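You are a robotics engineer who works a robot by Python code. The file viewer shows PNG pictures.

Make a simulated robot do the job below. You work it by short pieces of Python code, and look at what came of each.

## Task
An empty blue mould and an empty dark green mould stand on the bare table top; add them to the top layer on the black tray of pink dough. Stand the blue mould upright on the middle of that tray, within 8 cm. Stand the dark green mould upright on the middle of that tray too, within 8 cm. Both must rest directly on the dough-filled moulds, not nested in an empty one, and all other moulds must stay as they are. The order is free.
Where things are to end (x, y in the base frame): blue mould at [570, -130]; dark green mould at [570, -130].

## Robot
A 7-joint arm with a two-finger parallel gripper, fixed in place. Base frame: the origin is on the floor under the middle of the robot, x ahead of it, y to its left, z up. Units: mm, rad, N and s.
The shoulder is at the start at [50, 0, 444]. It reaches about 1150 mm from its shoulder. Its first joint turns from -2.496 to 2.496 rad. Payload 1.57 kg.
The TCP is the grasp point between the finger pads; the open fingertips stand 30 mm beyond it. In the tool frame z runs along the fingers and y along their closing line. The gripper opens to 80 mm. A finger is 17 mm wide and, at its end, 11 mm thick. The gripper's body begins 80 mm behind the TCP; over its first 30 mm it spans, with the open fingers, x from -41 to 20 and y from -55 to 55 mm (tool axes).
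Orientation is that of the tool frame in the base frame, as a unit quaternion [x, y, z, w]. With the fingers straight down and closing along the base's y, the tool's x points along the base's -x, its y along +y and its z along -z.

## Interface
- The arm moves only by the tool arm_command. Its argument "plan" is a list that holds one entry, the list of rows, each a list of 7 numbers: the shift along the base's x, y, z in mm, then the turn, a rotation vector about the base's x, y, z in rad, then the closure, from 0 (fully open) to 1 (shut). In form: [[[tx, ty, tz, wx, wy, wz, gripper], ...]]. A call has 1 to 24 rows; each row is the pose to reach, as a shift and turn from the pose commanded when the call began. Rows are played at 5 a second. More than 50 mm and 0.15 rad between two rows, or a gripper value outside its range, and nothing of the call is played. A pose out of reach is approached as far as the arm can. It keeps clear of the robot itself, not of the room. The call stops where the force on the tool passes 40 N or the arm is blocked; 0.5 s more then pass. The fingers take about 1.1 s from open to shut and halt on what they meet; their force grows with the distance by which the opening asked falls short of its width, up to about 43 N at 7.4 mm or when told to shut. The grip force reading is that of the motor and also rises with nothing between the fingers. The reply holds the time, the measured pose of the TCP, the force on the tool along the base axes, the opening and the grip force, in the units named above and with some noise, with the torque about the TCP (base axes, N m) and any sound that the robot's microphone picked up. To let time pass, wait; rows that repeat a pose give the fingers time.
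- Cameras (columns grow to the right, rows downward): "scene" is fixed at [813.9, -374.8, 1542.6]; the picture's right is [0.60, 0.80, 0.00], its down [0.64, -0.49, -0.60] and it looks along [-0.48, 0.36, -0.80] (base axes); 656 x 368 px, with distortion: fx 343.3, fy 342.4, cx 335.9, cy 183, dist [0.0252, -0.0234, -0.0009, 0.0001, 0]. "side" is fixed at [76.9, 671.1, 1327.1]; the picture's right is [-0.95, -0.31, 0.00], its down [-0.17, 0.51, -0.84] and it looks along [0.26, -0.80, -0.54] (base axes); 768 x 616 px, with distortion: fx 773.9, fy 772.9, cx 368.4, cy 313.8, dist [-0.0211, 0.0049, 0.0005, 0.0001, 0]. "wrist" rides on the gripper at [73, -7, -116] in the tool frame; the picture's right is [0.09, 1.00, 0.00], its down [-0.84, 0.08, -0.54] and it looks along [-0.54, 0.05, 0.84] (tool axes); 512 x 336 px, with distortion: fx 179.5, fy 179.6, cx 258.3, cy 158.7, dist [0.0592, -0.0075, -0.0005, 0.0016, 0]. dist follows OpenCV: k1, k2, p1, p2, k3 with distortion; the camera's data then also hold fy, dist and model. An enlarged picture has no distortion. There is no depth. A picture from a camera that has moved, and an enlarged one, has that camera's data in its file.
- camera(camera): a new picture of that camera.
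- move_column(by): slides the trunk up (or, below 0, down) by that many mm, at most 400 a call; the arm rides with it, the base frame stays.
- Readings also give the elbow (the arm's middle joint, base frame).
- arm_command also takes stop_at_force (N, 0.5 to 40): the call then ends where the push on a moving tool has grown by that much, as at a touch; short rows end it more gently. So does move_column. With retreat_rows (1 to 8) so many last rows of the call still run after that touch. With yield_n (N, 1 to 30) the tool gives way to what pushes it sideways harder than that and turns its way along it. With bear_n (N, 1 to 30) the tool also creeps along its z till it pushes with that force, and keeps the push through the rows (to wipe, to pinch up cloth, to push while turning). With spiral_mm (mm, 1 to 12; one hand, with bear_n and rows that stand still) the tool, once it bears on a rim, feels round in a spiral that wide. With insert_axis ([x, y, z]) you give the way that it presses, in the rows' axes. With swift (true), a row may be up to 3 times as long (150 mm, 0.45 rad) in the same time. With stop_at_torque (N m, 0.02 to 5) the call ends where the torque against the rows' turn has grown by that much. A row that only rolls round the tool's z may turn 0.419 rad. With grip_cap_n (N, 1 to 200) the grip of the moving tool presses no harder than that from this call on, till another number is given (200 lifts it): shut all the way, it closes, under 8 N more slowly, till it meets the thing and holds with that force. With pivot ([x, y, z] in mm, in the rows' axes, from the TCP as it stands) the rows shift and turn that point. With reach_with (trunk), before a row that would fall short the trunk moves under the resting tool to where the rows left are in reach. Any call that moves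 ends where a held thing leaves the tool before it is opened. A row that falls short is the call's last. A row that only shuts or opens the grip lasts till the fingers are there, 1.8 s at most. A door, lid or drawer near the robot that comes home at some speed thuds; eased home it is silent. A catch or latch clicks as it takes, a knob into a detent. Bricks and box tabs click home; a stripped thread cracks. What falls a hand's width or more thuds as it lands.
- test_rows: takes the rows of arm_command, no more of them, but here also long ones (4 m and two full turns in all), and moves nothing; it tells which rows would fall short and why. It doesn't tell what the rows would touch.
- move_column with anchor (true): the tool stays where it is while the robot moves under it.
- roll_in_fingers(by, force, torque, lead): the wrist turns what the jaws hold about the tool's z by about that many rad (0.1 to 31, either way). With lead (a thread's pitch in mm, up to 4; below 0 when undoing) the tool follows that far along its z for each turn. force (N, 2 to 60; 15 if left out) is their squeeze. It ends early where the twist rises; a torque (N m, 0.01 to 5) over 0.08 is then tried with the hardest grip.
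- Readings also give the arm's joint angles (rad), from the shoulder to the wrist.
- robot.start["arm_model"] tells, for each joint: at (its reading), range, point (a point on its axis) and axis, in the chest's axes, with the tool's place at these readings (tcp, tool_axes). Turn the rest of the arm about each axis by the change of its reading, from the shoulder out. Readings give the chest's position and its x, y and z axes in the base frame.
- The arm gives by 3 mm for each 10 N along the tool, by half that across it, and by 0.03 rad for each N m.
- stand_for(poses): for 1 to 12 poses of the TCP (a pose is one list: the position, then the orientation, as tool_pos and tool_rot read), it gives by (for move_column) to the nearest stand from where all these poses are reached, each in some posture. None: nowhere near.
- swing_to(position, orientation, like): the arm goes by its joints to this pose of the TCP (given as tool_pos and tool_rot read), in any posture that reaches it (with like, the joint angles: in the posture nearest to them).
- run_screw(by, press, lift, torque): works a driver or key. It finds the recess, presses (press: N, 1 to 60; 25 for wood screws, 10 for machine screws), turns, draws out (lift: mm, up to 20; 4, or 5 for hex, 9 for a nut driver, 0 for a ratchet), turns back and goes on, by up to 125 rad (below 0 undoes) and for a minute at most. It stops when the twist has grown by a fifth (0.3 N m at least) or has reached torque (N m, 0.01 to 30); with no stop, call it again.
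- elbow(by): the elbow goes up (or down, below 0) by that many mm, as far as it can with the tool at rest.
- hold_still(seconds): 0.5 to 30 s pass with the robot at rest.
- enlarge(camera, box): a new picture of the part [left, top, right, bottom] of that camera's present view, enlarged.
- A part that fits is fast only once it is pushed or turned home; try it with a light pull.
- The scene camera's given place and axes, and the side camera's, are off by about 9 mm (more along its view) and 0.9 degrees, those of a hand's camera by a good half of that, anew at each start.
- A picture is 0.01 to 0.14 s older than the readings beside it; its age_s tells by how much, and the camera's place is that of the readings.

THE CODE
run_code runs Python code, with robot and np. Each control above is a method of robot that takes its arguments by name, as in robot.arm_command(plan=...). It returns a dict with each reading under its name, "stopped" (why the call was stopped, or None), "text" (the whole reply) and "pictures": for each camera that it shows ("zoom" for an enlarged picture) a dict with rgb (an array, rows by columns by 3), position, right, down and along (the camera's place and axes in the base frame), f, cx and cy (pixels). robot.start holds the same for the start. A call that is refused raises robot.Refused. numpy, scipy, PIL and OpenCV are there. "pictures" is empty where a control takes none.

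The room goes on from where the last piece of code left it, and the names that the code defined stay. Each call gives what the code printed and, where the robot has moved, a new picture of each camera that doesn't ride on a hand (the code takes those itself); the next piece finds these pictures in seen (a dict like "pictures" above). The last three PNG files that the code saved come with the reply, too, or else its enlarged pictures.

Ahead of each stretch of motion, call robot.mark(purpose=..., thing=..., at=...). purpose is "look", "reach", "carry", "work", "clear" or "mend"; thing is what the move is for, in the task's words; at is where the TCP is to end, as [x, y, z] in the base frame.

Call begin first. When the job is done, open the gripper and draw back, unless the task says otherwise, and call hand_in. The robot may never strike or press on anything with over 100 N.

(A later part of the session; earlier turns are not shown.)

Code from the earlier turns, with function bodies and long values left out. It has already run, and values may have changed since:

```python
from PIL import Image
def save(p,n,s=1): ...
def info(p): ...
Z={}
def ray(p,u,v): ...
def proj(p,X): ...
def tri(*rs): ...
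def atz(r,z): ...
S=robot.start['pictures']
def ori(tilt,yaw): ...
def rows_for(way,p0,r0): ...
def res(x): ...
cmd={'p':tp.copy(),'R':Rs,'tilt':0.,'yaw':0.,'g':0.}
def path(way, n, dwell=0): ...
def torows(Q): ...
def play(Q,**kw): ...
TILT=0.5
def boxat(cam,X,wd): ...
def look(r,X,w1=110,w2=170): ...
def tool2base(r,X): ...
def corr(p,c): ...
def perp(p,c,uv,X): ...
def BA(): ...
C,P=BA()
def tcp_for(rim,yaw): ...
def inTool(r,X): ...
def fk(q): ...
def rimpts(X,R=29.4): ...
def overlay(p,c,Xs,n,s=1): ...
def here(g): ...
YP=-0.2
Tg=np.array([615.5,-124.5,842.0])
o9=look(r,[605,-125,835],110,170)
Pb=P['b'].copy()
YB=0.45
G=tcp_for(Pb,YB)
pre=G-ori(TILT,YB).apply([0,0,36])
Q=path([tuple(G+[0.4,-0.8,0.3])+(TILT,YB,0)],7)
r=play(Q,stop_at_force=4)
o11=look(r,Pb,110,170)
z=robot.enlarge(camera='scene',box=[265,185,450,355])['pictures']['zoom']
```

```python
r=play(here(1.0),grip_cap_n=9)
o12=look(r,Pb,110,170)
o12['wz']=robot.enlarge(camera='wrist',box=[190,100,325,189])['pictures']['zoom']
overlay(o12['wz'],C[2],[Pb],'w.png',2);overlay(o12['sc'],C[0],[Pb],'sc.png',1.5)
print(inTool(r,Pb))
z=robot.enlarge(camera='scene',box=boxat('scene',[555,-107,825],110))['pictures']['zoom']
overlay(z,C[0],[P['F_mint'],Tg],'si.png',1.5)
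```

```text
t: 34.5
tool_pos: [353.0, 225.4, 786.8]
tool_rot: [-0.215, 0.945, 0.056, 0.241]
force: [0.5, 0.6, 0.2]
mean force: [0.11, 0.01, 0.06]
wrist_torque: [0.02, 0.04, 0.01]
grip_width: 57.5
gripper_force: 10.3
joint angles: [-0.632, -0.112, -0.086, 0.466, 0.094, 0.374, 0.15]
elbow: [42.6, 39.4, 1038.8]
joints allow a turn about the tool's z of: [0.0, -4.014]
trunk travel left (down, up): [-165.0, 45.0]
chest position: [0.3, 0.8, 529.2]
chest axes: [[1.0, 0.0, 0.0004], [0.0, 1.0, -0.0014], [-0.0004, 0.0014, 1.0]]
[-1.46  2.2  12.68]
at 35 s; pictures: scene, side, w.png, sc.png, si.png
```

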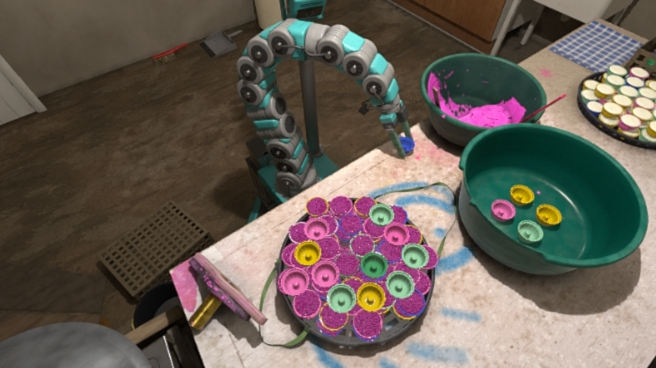

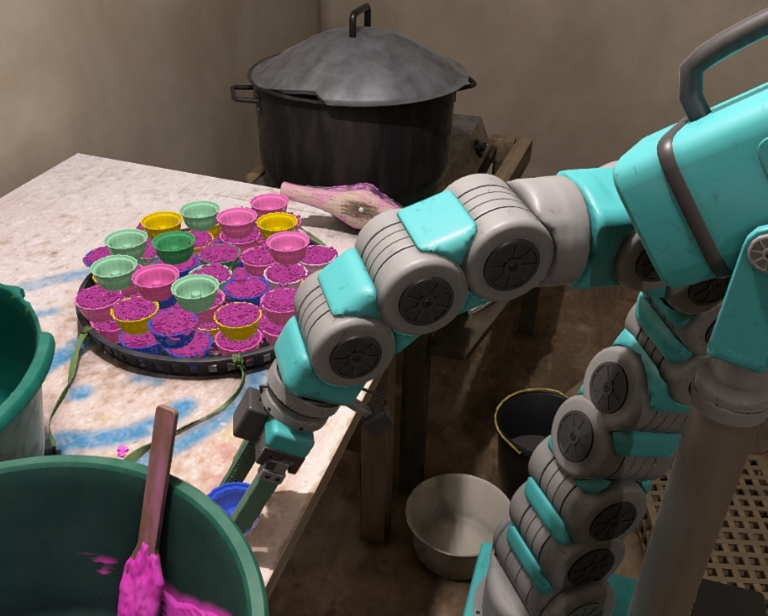

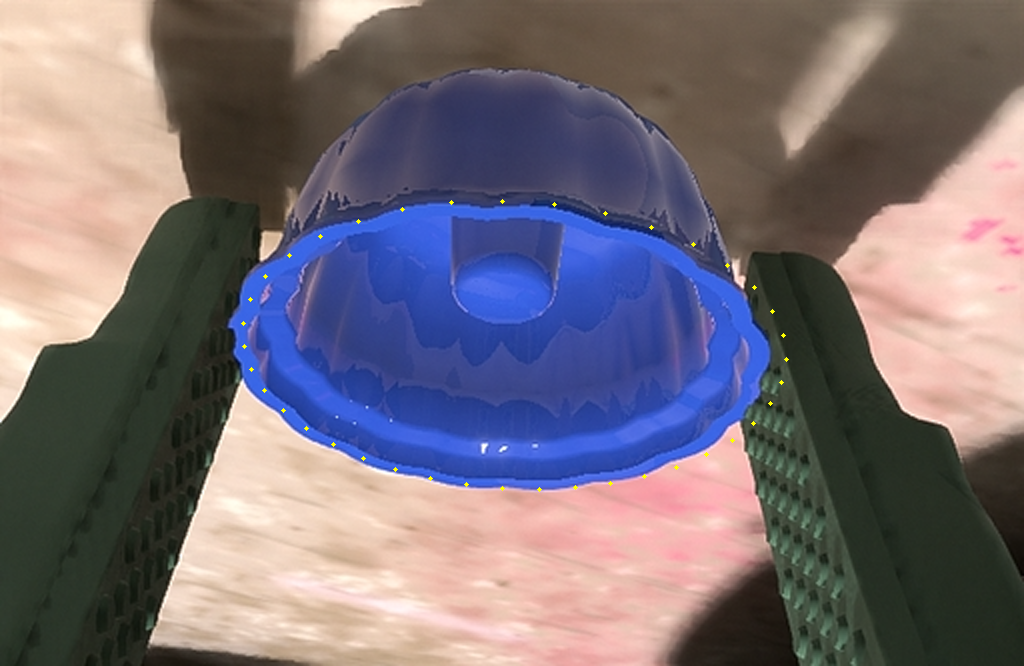

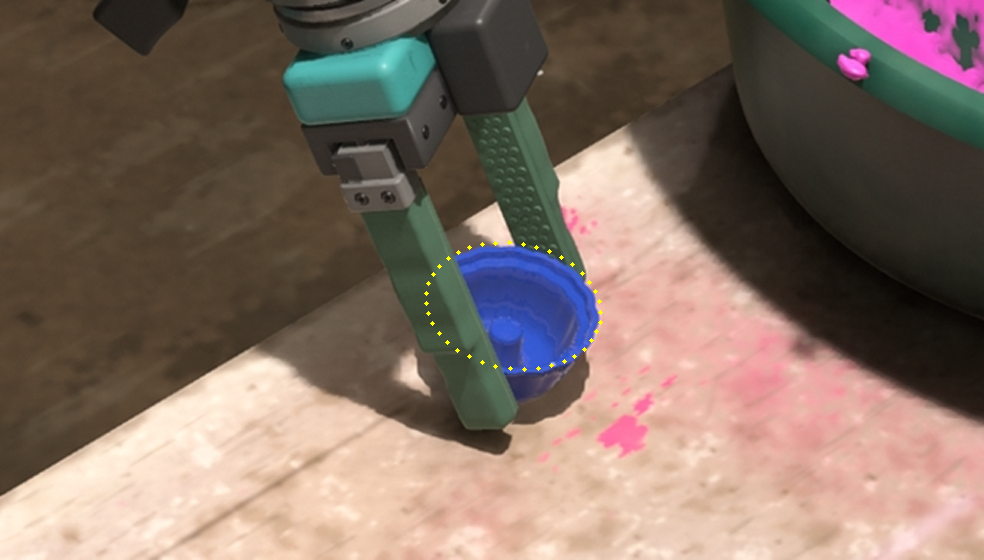

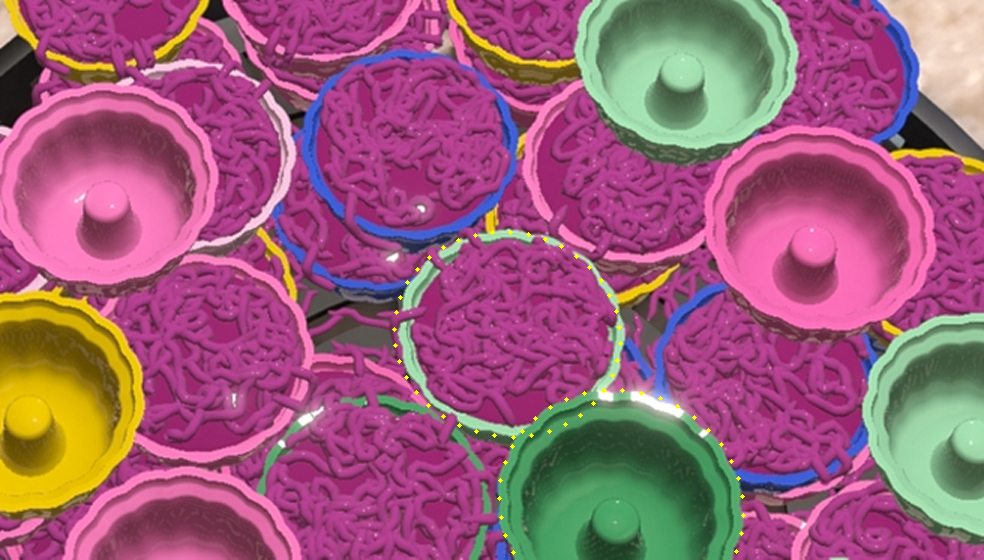

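```python
Tb=np.array([550.5,-106.5,842.0]);YP2=-0.12
held=np.array([-0.2,0,12.5])
E=Tb-ori(TILT,YP2).apply(held);print(E)
Q=path([(345,217,830,TILT,0.44,1),(366,140,892,TILT,0.32,1),(440,0,918,TILT,0.06,1),(518,-90,910,TILT,-0.1,1),(E[0]-1,E[1],884,TILT,YP2,1)],21)
robot.mark(purpose='carry',thing='blue mould',at=[float(a) for a in E])
r=play(Q)
if r:
    X=tool2base(r,held);print(X)
    o13=look(r,[560,-110,845],130,220)
    o13['wz']=robot.enlarge(camera='wrist',box=[150,60,360,198])['pictures']['zoom']
    overlay(o13['wz'],C[2],[X,P['F_mint']],'w.png',2);overlay(o13['sc'],C[0],[X,Tg],'sc.png',1.5);overlay(o13['si'],C[1],[X,Tg],'si.png',1)
```

```text
[ 544.38 -105.76  852.87]
t: 39.7
tool_pos: [543.0, -103.6, 885.9]
tool_rot: [0.058, 0.968, -0.014, 0.245]
force: [0.3, -0.1, -0.7]
wrist_torque: [0.03, -0.02, -0.03]
grip_width: 57.5
gripper_force: 10.9
joint angles: [-0.079, 0.019, 0.141, 0.257, -0.33, 0.511, 0.031]
elbow: [188.9, -71.9, 1055.4]
joints allow a turn about the tool's z of: [3.316, -3.316]
trunk travel left (down, up): [-165.0, 45.0]
chest position: [2.1, -0.5, 530.3]
chest axes: [[1.0, 0.0, -0.0008], [0.0, 1.0, -0.0005], [0.0008, 0.0005, 1.0]]
[ 549.08 -104.31  875.  ]
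at 40 s; pictures: scene, side, w.png, sc.png, si.png
```

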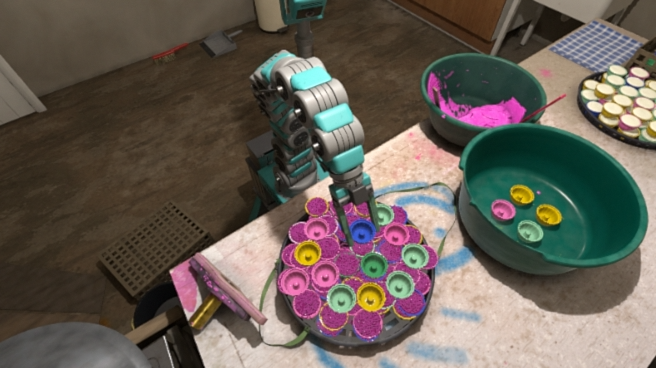

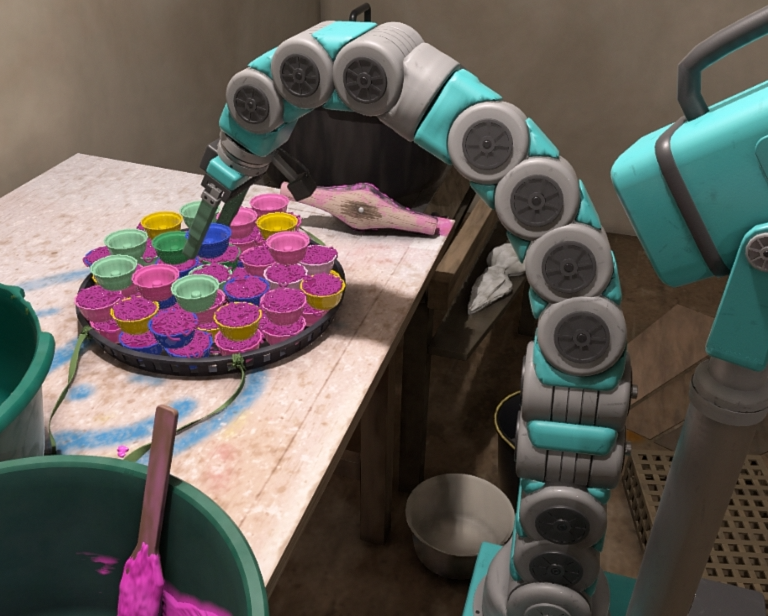

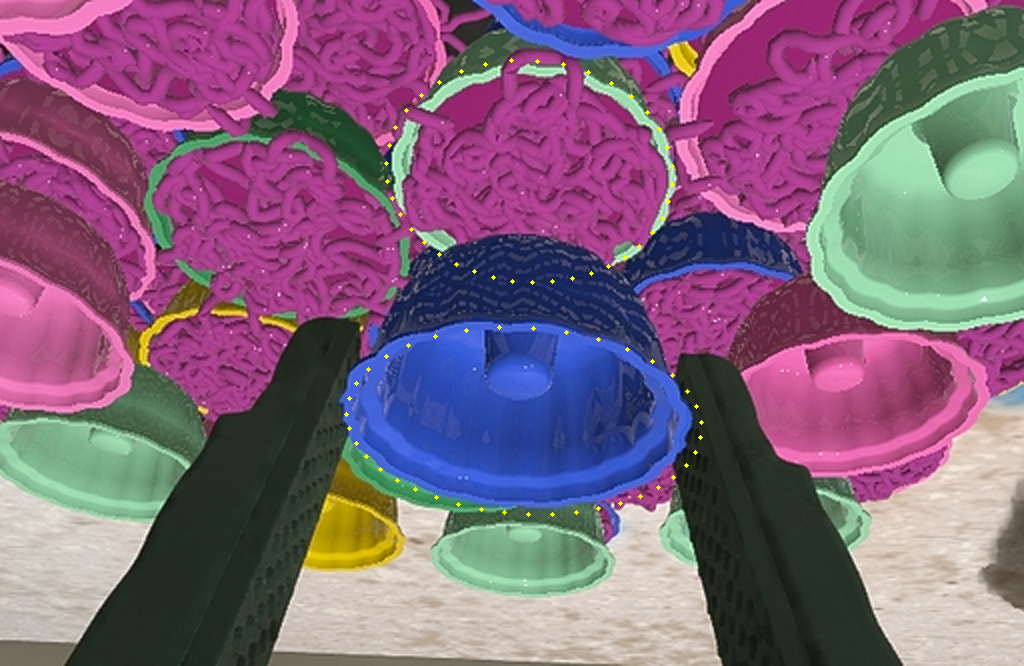

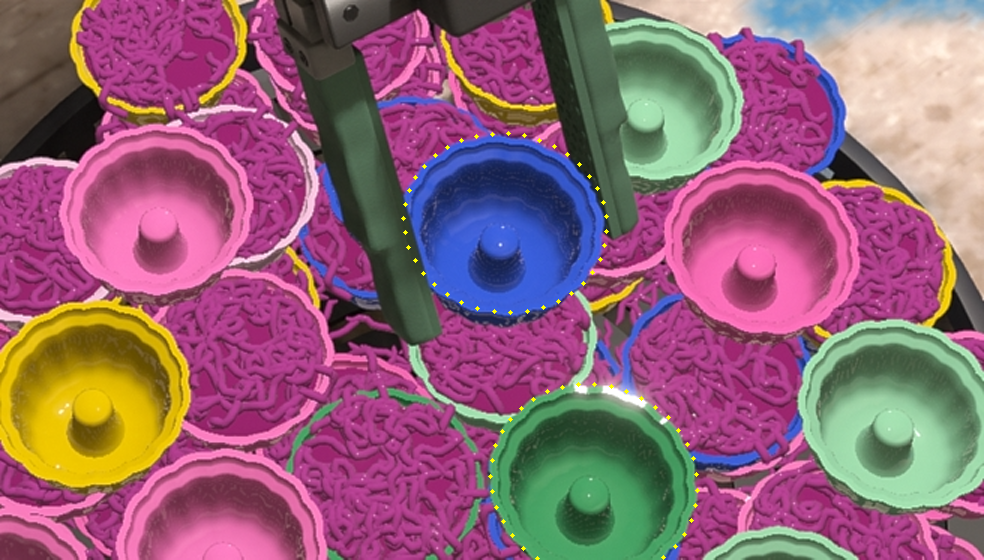

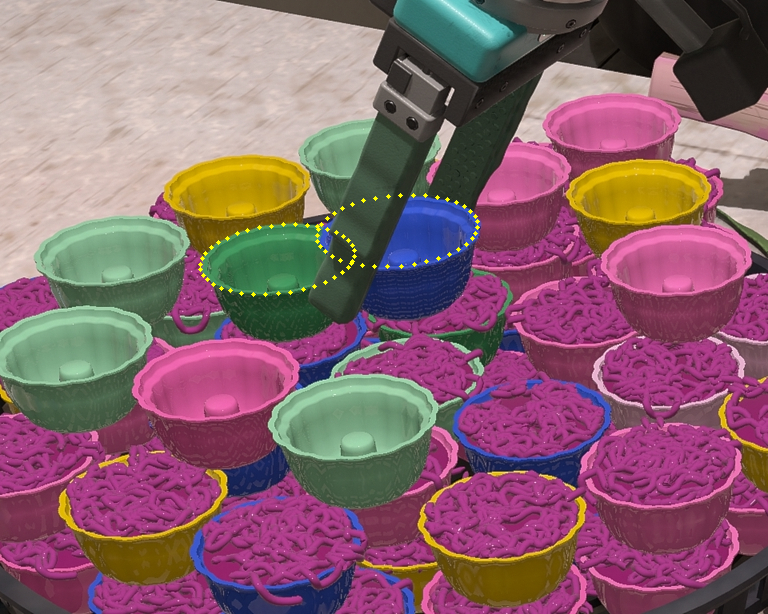

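```python
dz=np.array([3,8,13,18,23,26.5,29,30.5,31.5,32.3,33.1,33.9,34.6,35.3])
fr=np.minimum(1,dz/15)
Q=np.vstack([here(1)+[0.8*f_,-1.8*f_,-d,0,0,0] for d,f_ in zip(dz,fr)])
r=play(Q,stop_at_force=1.8)
X=tool2base(r,held);print(X)
o14=look(r,[560,-105,835],110,170)
o14['wz']=robot.enlarge(camera='wrist',box=[150,60,360,198])['pictures']['zoom'];save(o14['wz'],'w.png',2)
overlay(o14['sc'],C[0],[Tg,Tb],'sc.png',1.5);overlay(o14['si'],C[1],[Tg,Tb],'si.png',1)
```

```text
t: 42.4
tool_pos: [543.0, -105.8, 853.3]
tool_rot: [0.058, 0.968, -0.014, 0.245]
force: [-0.1, -0.4, 1.0]
wrist_torque: [-0.01, -0.01, 0.04]
grip_width: 57.5
gripper_force: 10.1
joint angles: [-0.051, 0.009, 0.148, 0.297, -0.339, 0.469, 0.051]
elbow: [185.1, -73.8, 1049.3]
joints allow a turn about the tool's z of: [3.316, -3.316]
trunk travel left (down, up): [-165.0, 45.0]
chest position: [2.1, -0.6, 530.3]
chest axes: [[1.0, 0.0, -0.0007], [0.0, 1.0, -0.0005], [0.0007, 0.0005, 1.0]]
stopped in row 11: the force on the tool changed by as much as was asked; the commanded pose now lies on the row's line, as far along as the tool got
[ 549.08 -106.51  842.4 ]
at 42 s; pictures: scene, side, w.png, sc.png, si.png
```

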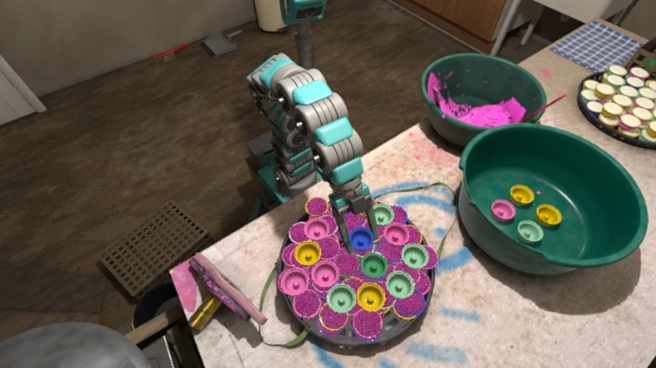

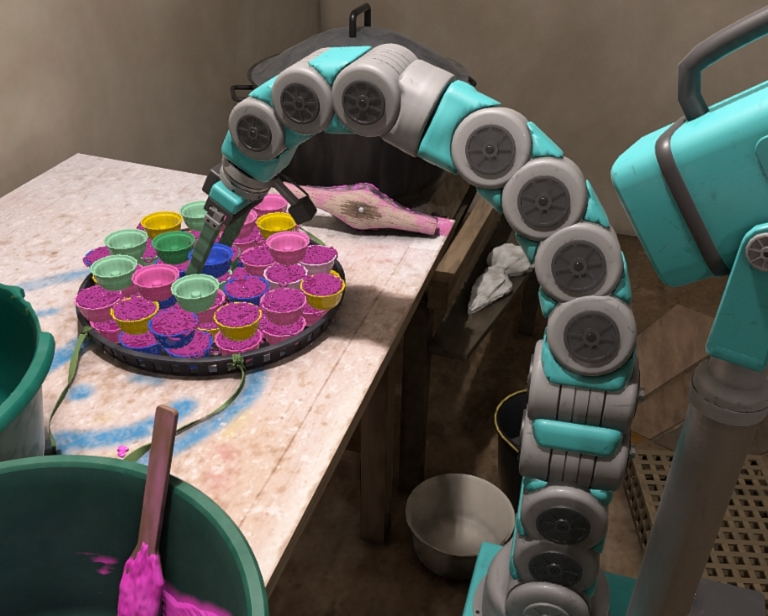

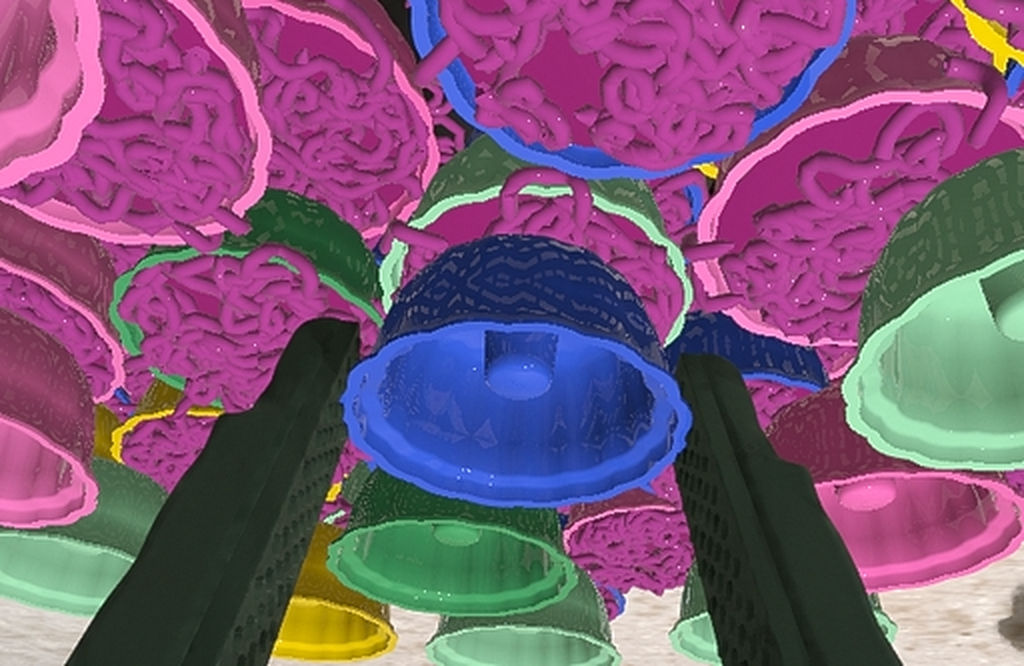

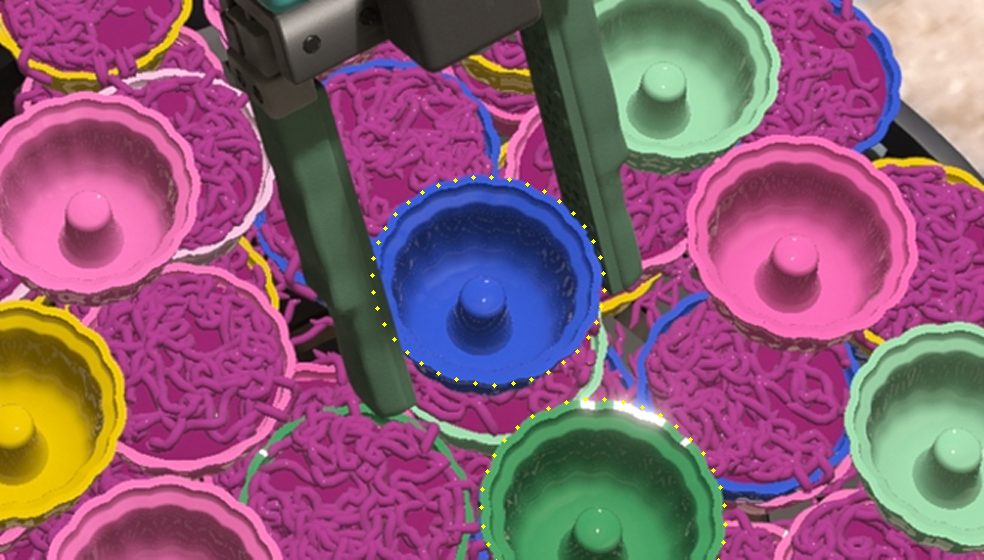

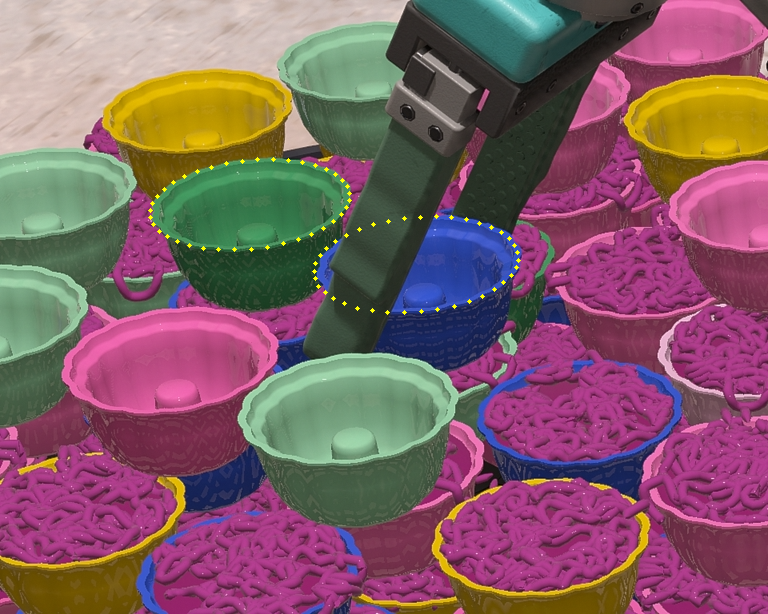

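```python
robot.mark(purpose='clear',thing='blue mould',at=[455,-95,945])
r=play(here(0.125))
o15=look(r,[560,-105,835],110,170)
o15['wz']=robot.enlarge(camera='wrist',box=[150,60,360,198])['pictures']['zoom'];save(o15['wz'],'w.png',2)
```

```text
t: 43.2
tool_pos: [543.3, -105.8, 852.7]
tool_rot: [0.057, 0.968, -0.014, 0.245]
force: [-0.3, -0.9, -0.8]
mean force: [0.23, -0.22, 0.24]
wrist_torque: [-0.02, 0.01, -0.03]
grip_width: 69.7
gripper_force: 0.0
joint angles: [-0.051, 0.01, 0.148, 0.297, -0.339, 0.469, 0.051]
elbow: [183.5, -78.7, 1048.5]
joints allow a turn about the tool's z of: [3.316, -3.316]
trunk travel left (down, up): [-165.0, 45.0]
chest position: [2.1, -0.6, 530.3]
chest axes: [[1.0, 0.0, -0.0007], [0.0, 1.0, -0.0005], [0.0007, 0.0005, 1.0]]
at 43 s; pictures: scene, side, sc.png, si.png, w.png
```

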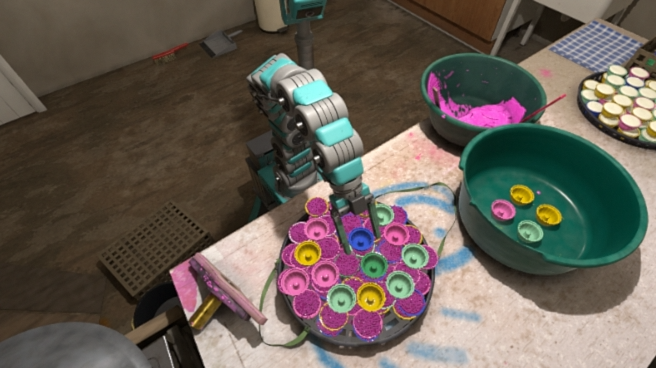

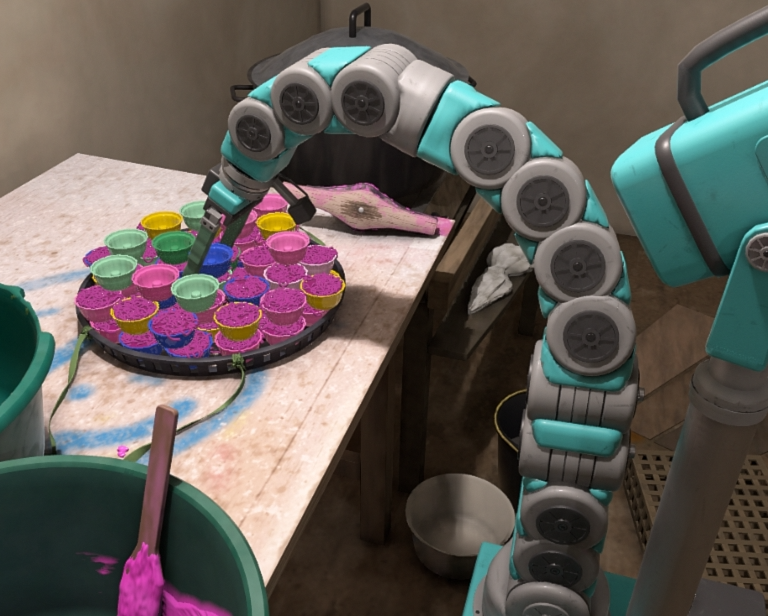

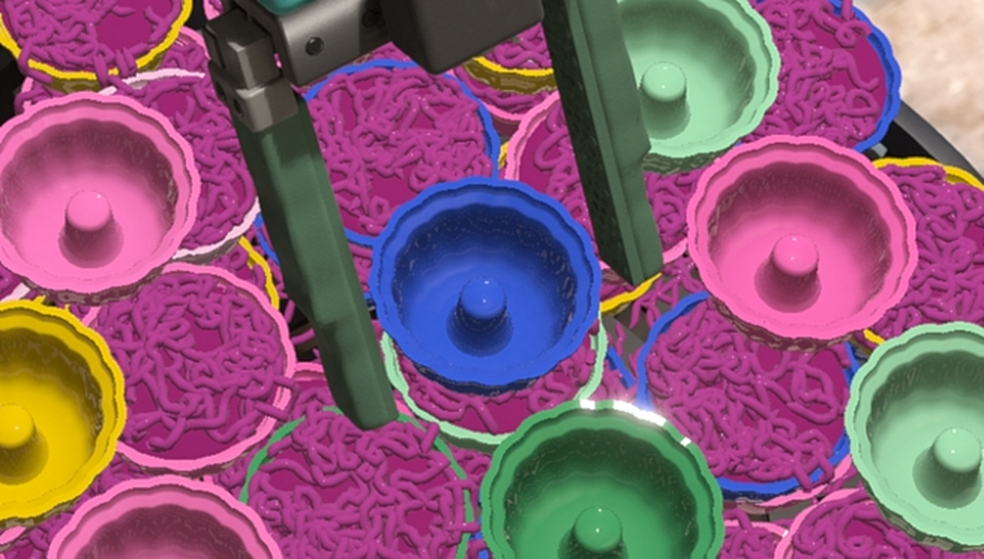

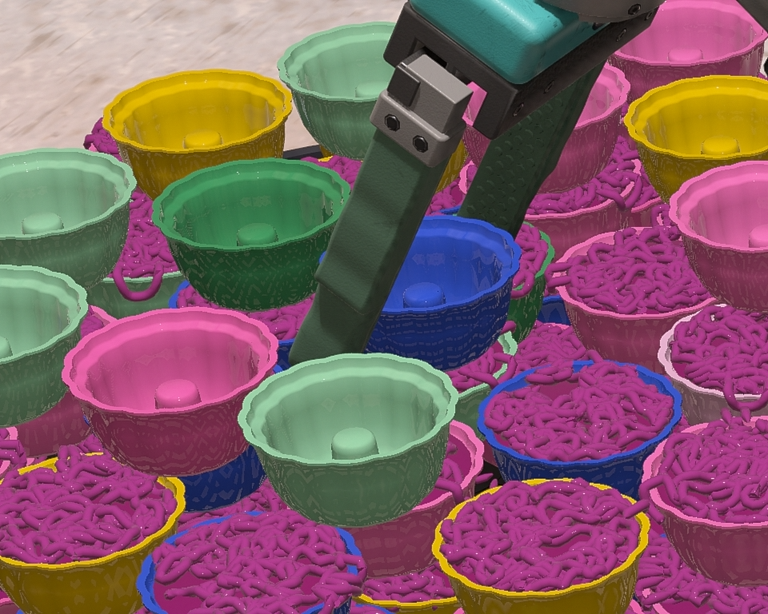

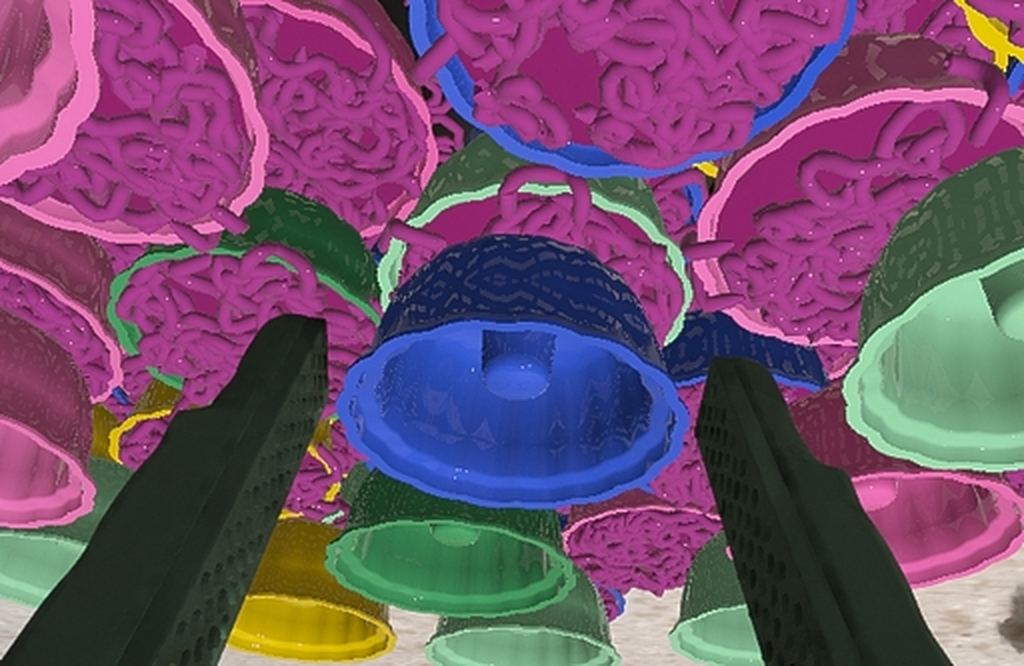

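```python
p=cmd['p']
Q=path([tuple(p+[-4,0.5,22])+(TILT,YP2,.125),tuple(p+[-10,1.2,44])+(TILT,YP2,.125),(505,-101,932,0.58,YP2,0),(455,-95,950,0.65,YP2,0)],15)
r=play(Q)
if r:
    a=robot.enlarge(camera='scene',box=[265,185,450,355])['pictures']['zoom']
    b=robot.enlarge(camera='side',box=[65,175,360,385])['pictures']['zoom']
    Image.fromarray(np.vstack([Z['sc_tray']['rgb'],a['rgb']]).astype(np.uint8)).save('sc.png')
    Image.fromarray(np.hstack([Z['si_tray']['rgb'],b['rgb']]).astype(np.uint8)).save('si.png')
    overlay(b,C[1],[Tg,Tb],'w.png',1.3)
    print(np.linalg.norm(Tg[:2]-[570,-130]),np.linalg.norm(Tb[:2]-[570,-130]))
```

```text
t: 47.1
tool_pos: [456.7, -95.8, 950.4]
tool_rot: [0.056, 0.946, -0.019, 0.318]
force: [-0.7, -0.3, -0.2]
wrist_torque: [-0.01, 0.01, 0.01]
grip_width: 80.1
gripper_force: 0.1
joint angles: [-0.056, -0.068, 0.117, 0.297, -0.318, 0.499, 0.059]
elbow: [77.1, -63.3, 1071.1]
joints allow a turn about the tool's z of: [3.491, -3.491]
trunk travel left (down, up): [-165.0, 45.0]
chest position: [1.7, -0.5, 530.3]
chest axes: [[1.0, 0.0, -0.0001], [0.0, 1.0, -0.0005], [0.0001, 0.0005, 1.0]]
45.83121207212395 30.53686296920494
at 47 s; pictures: scene, side, sc.png, si.png, w.png
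```

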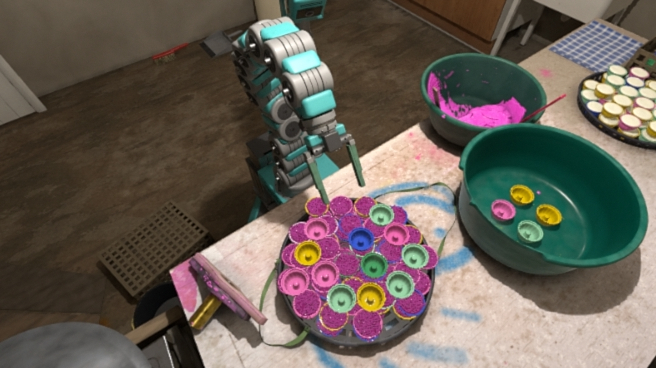

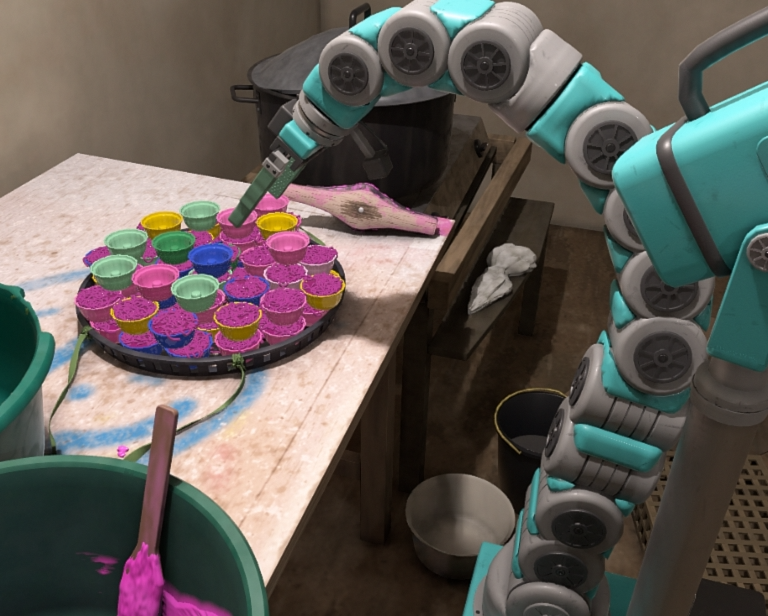

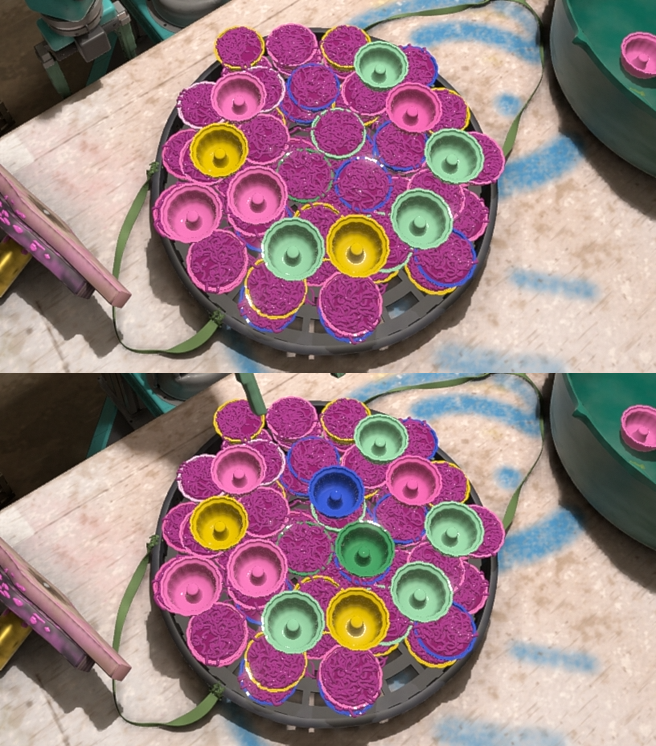

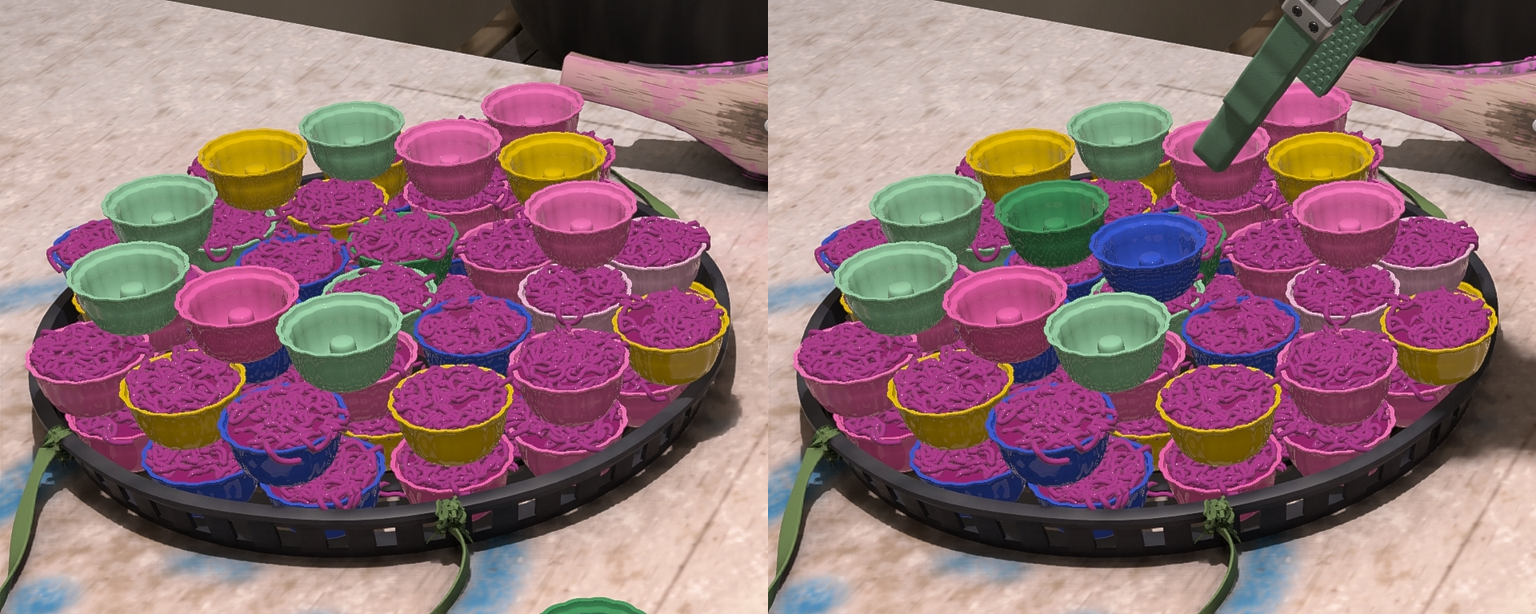

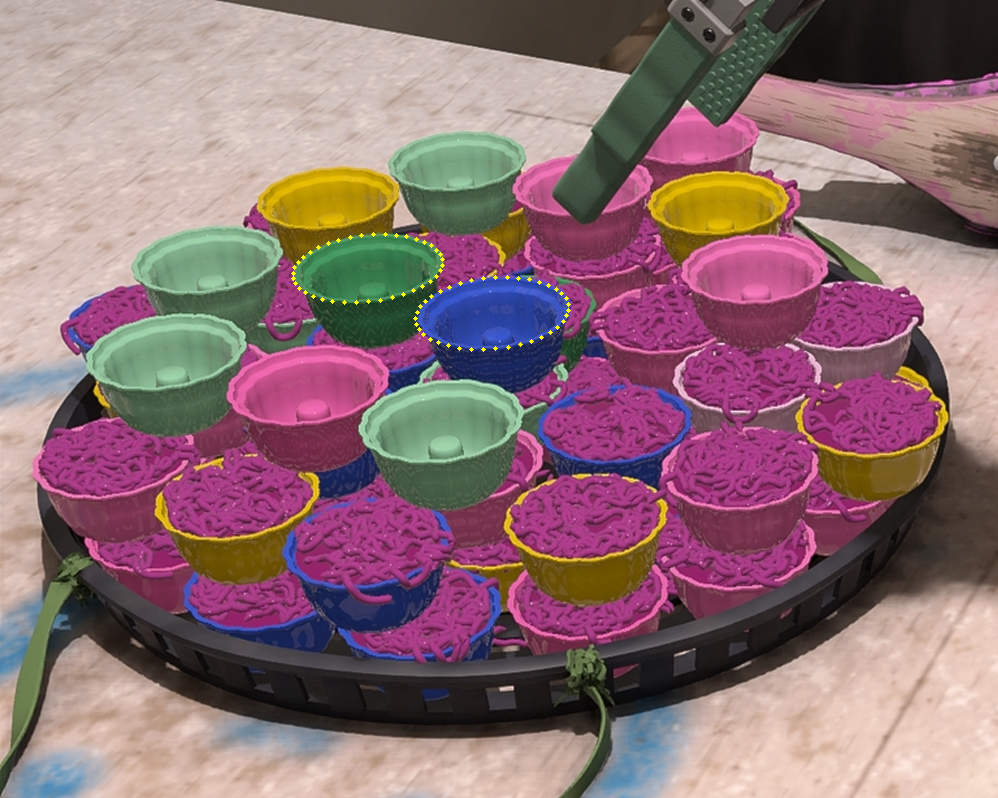

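Request:
hand_in()

```text
Handed in.
```

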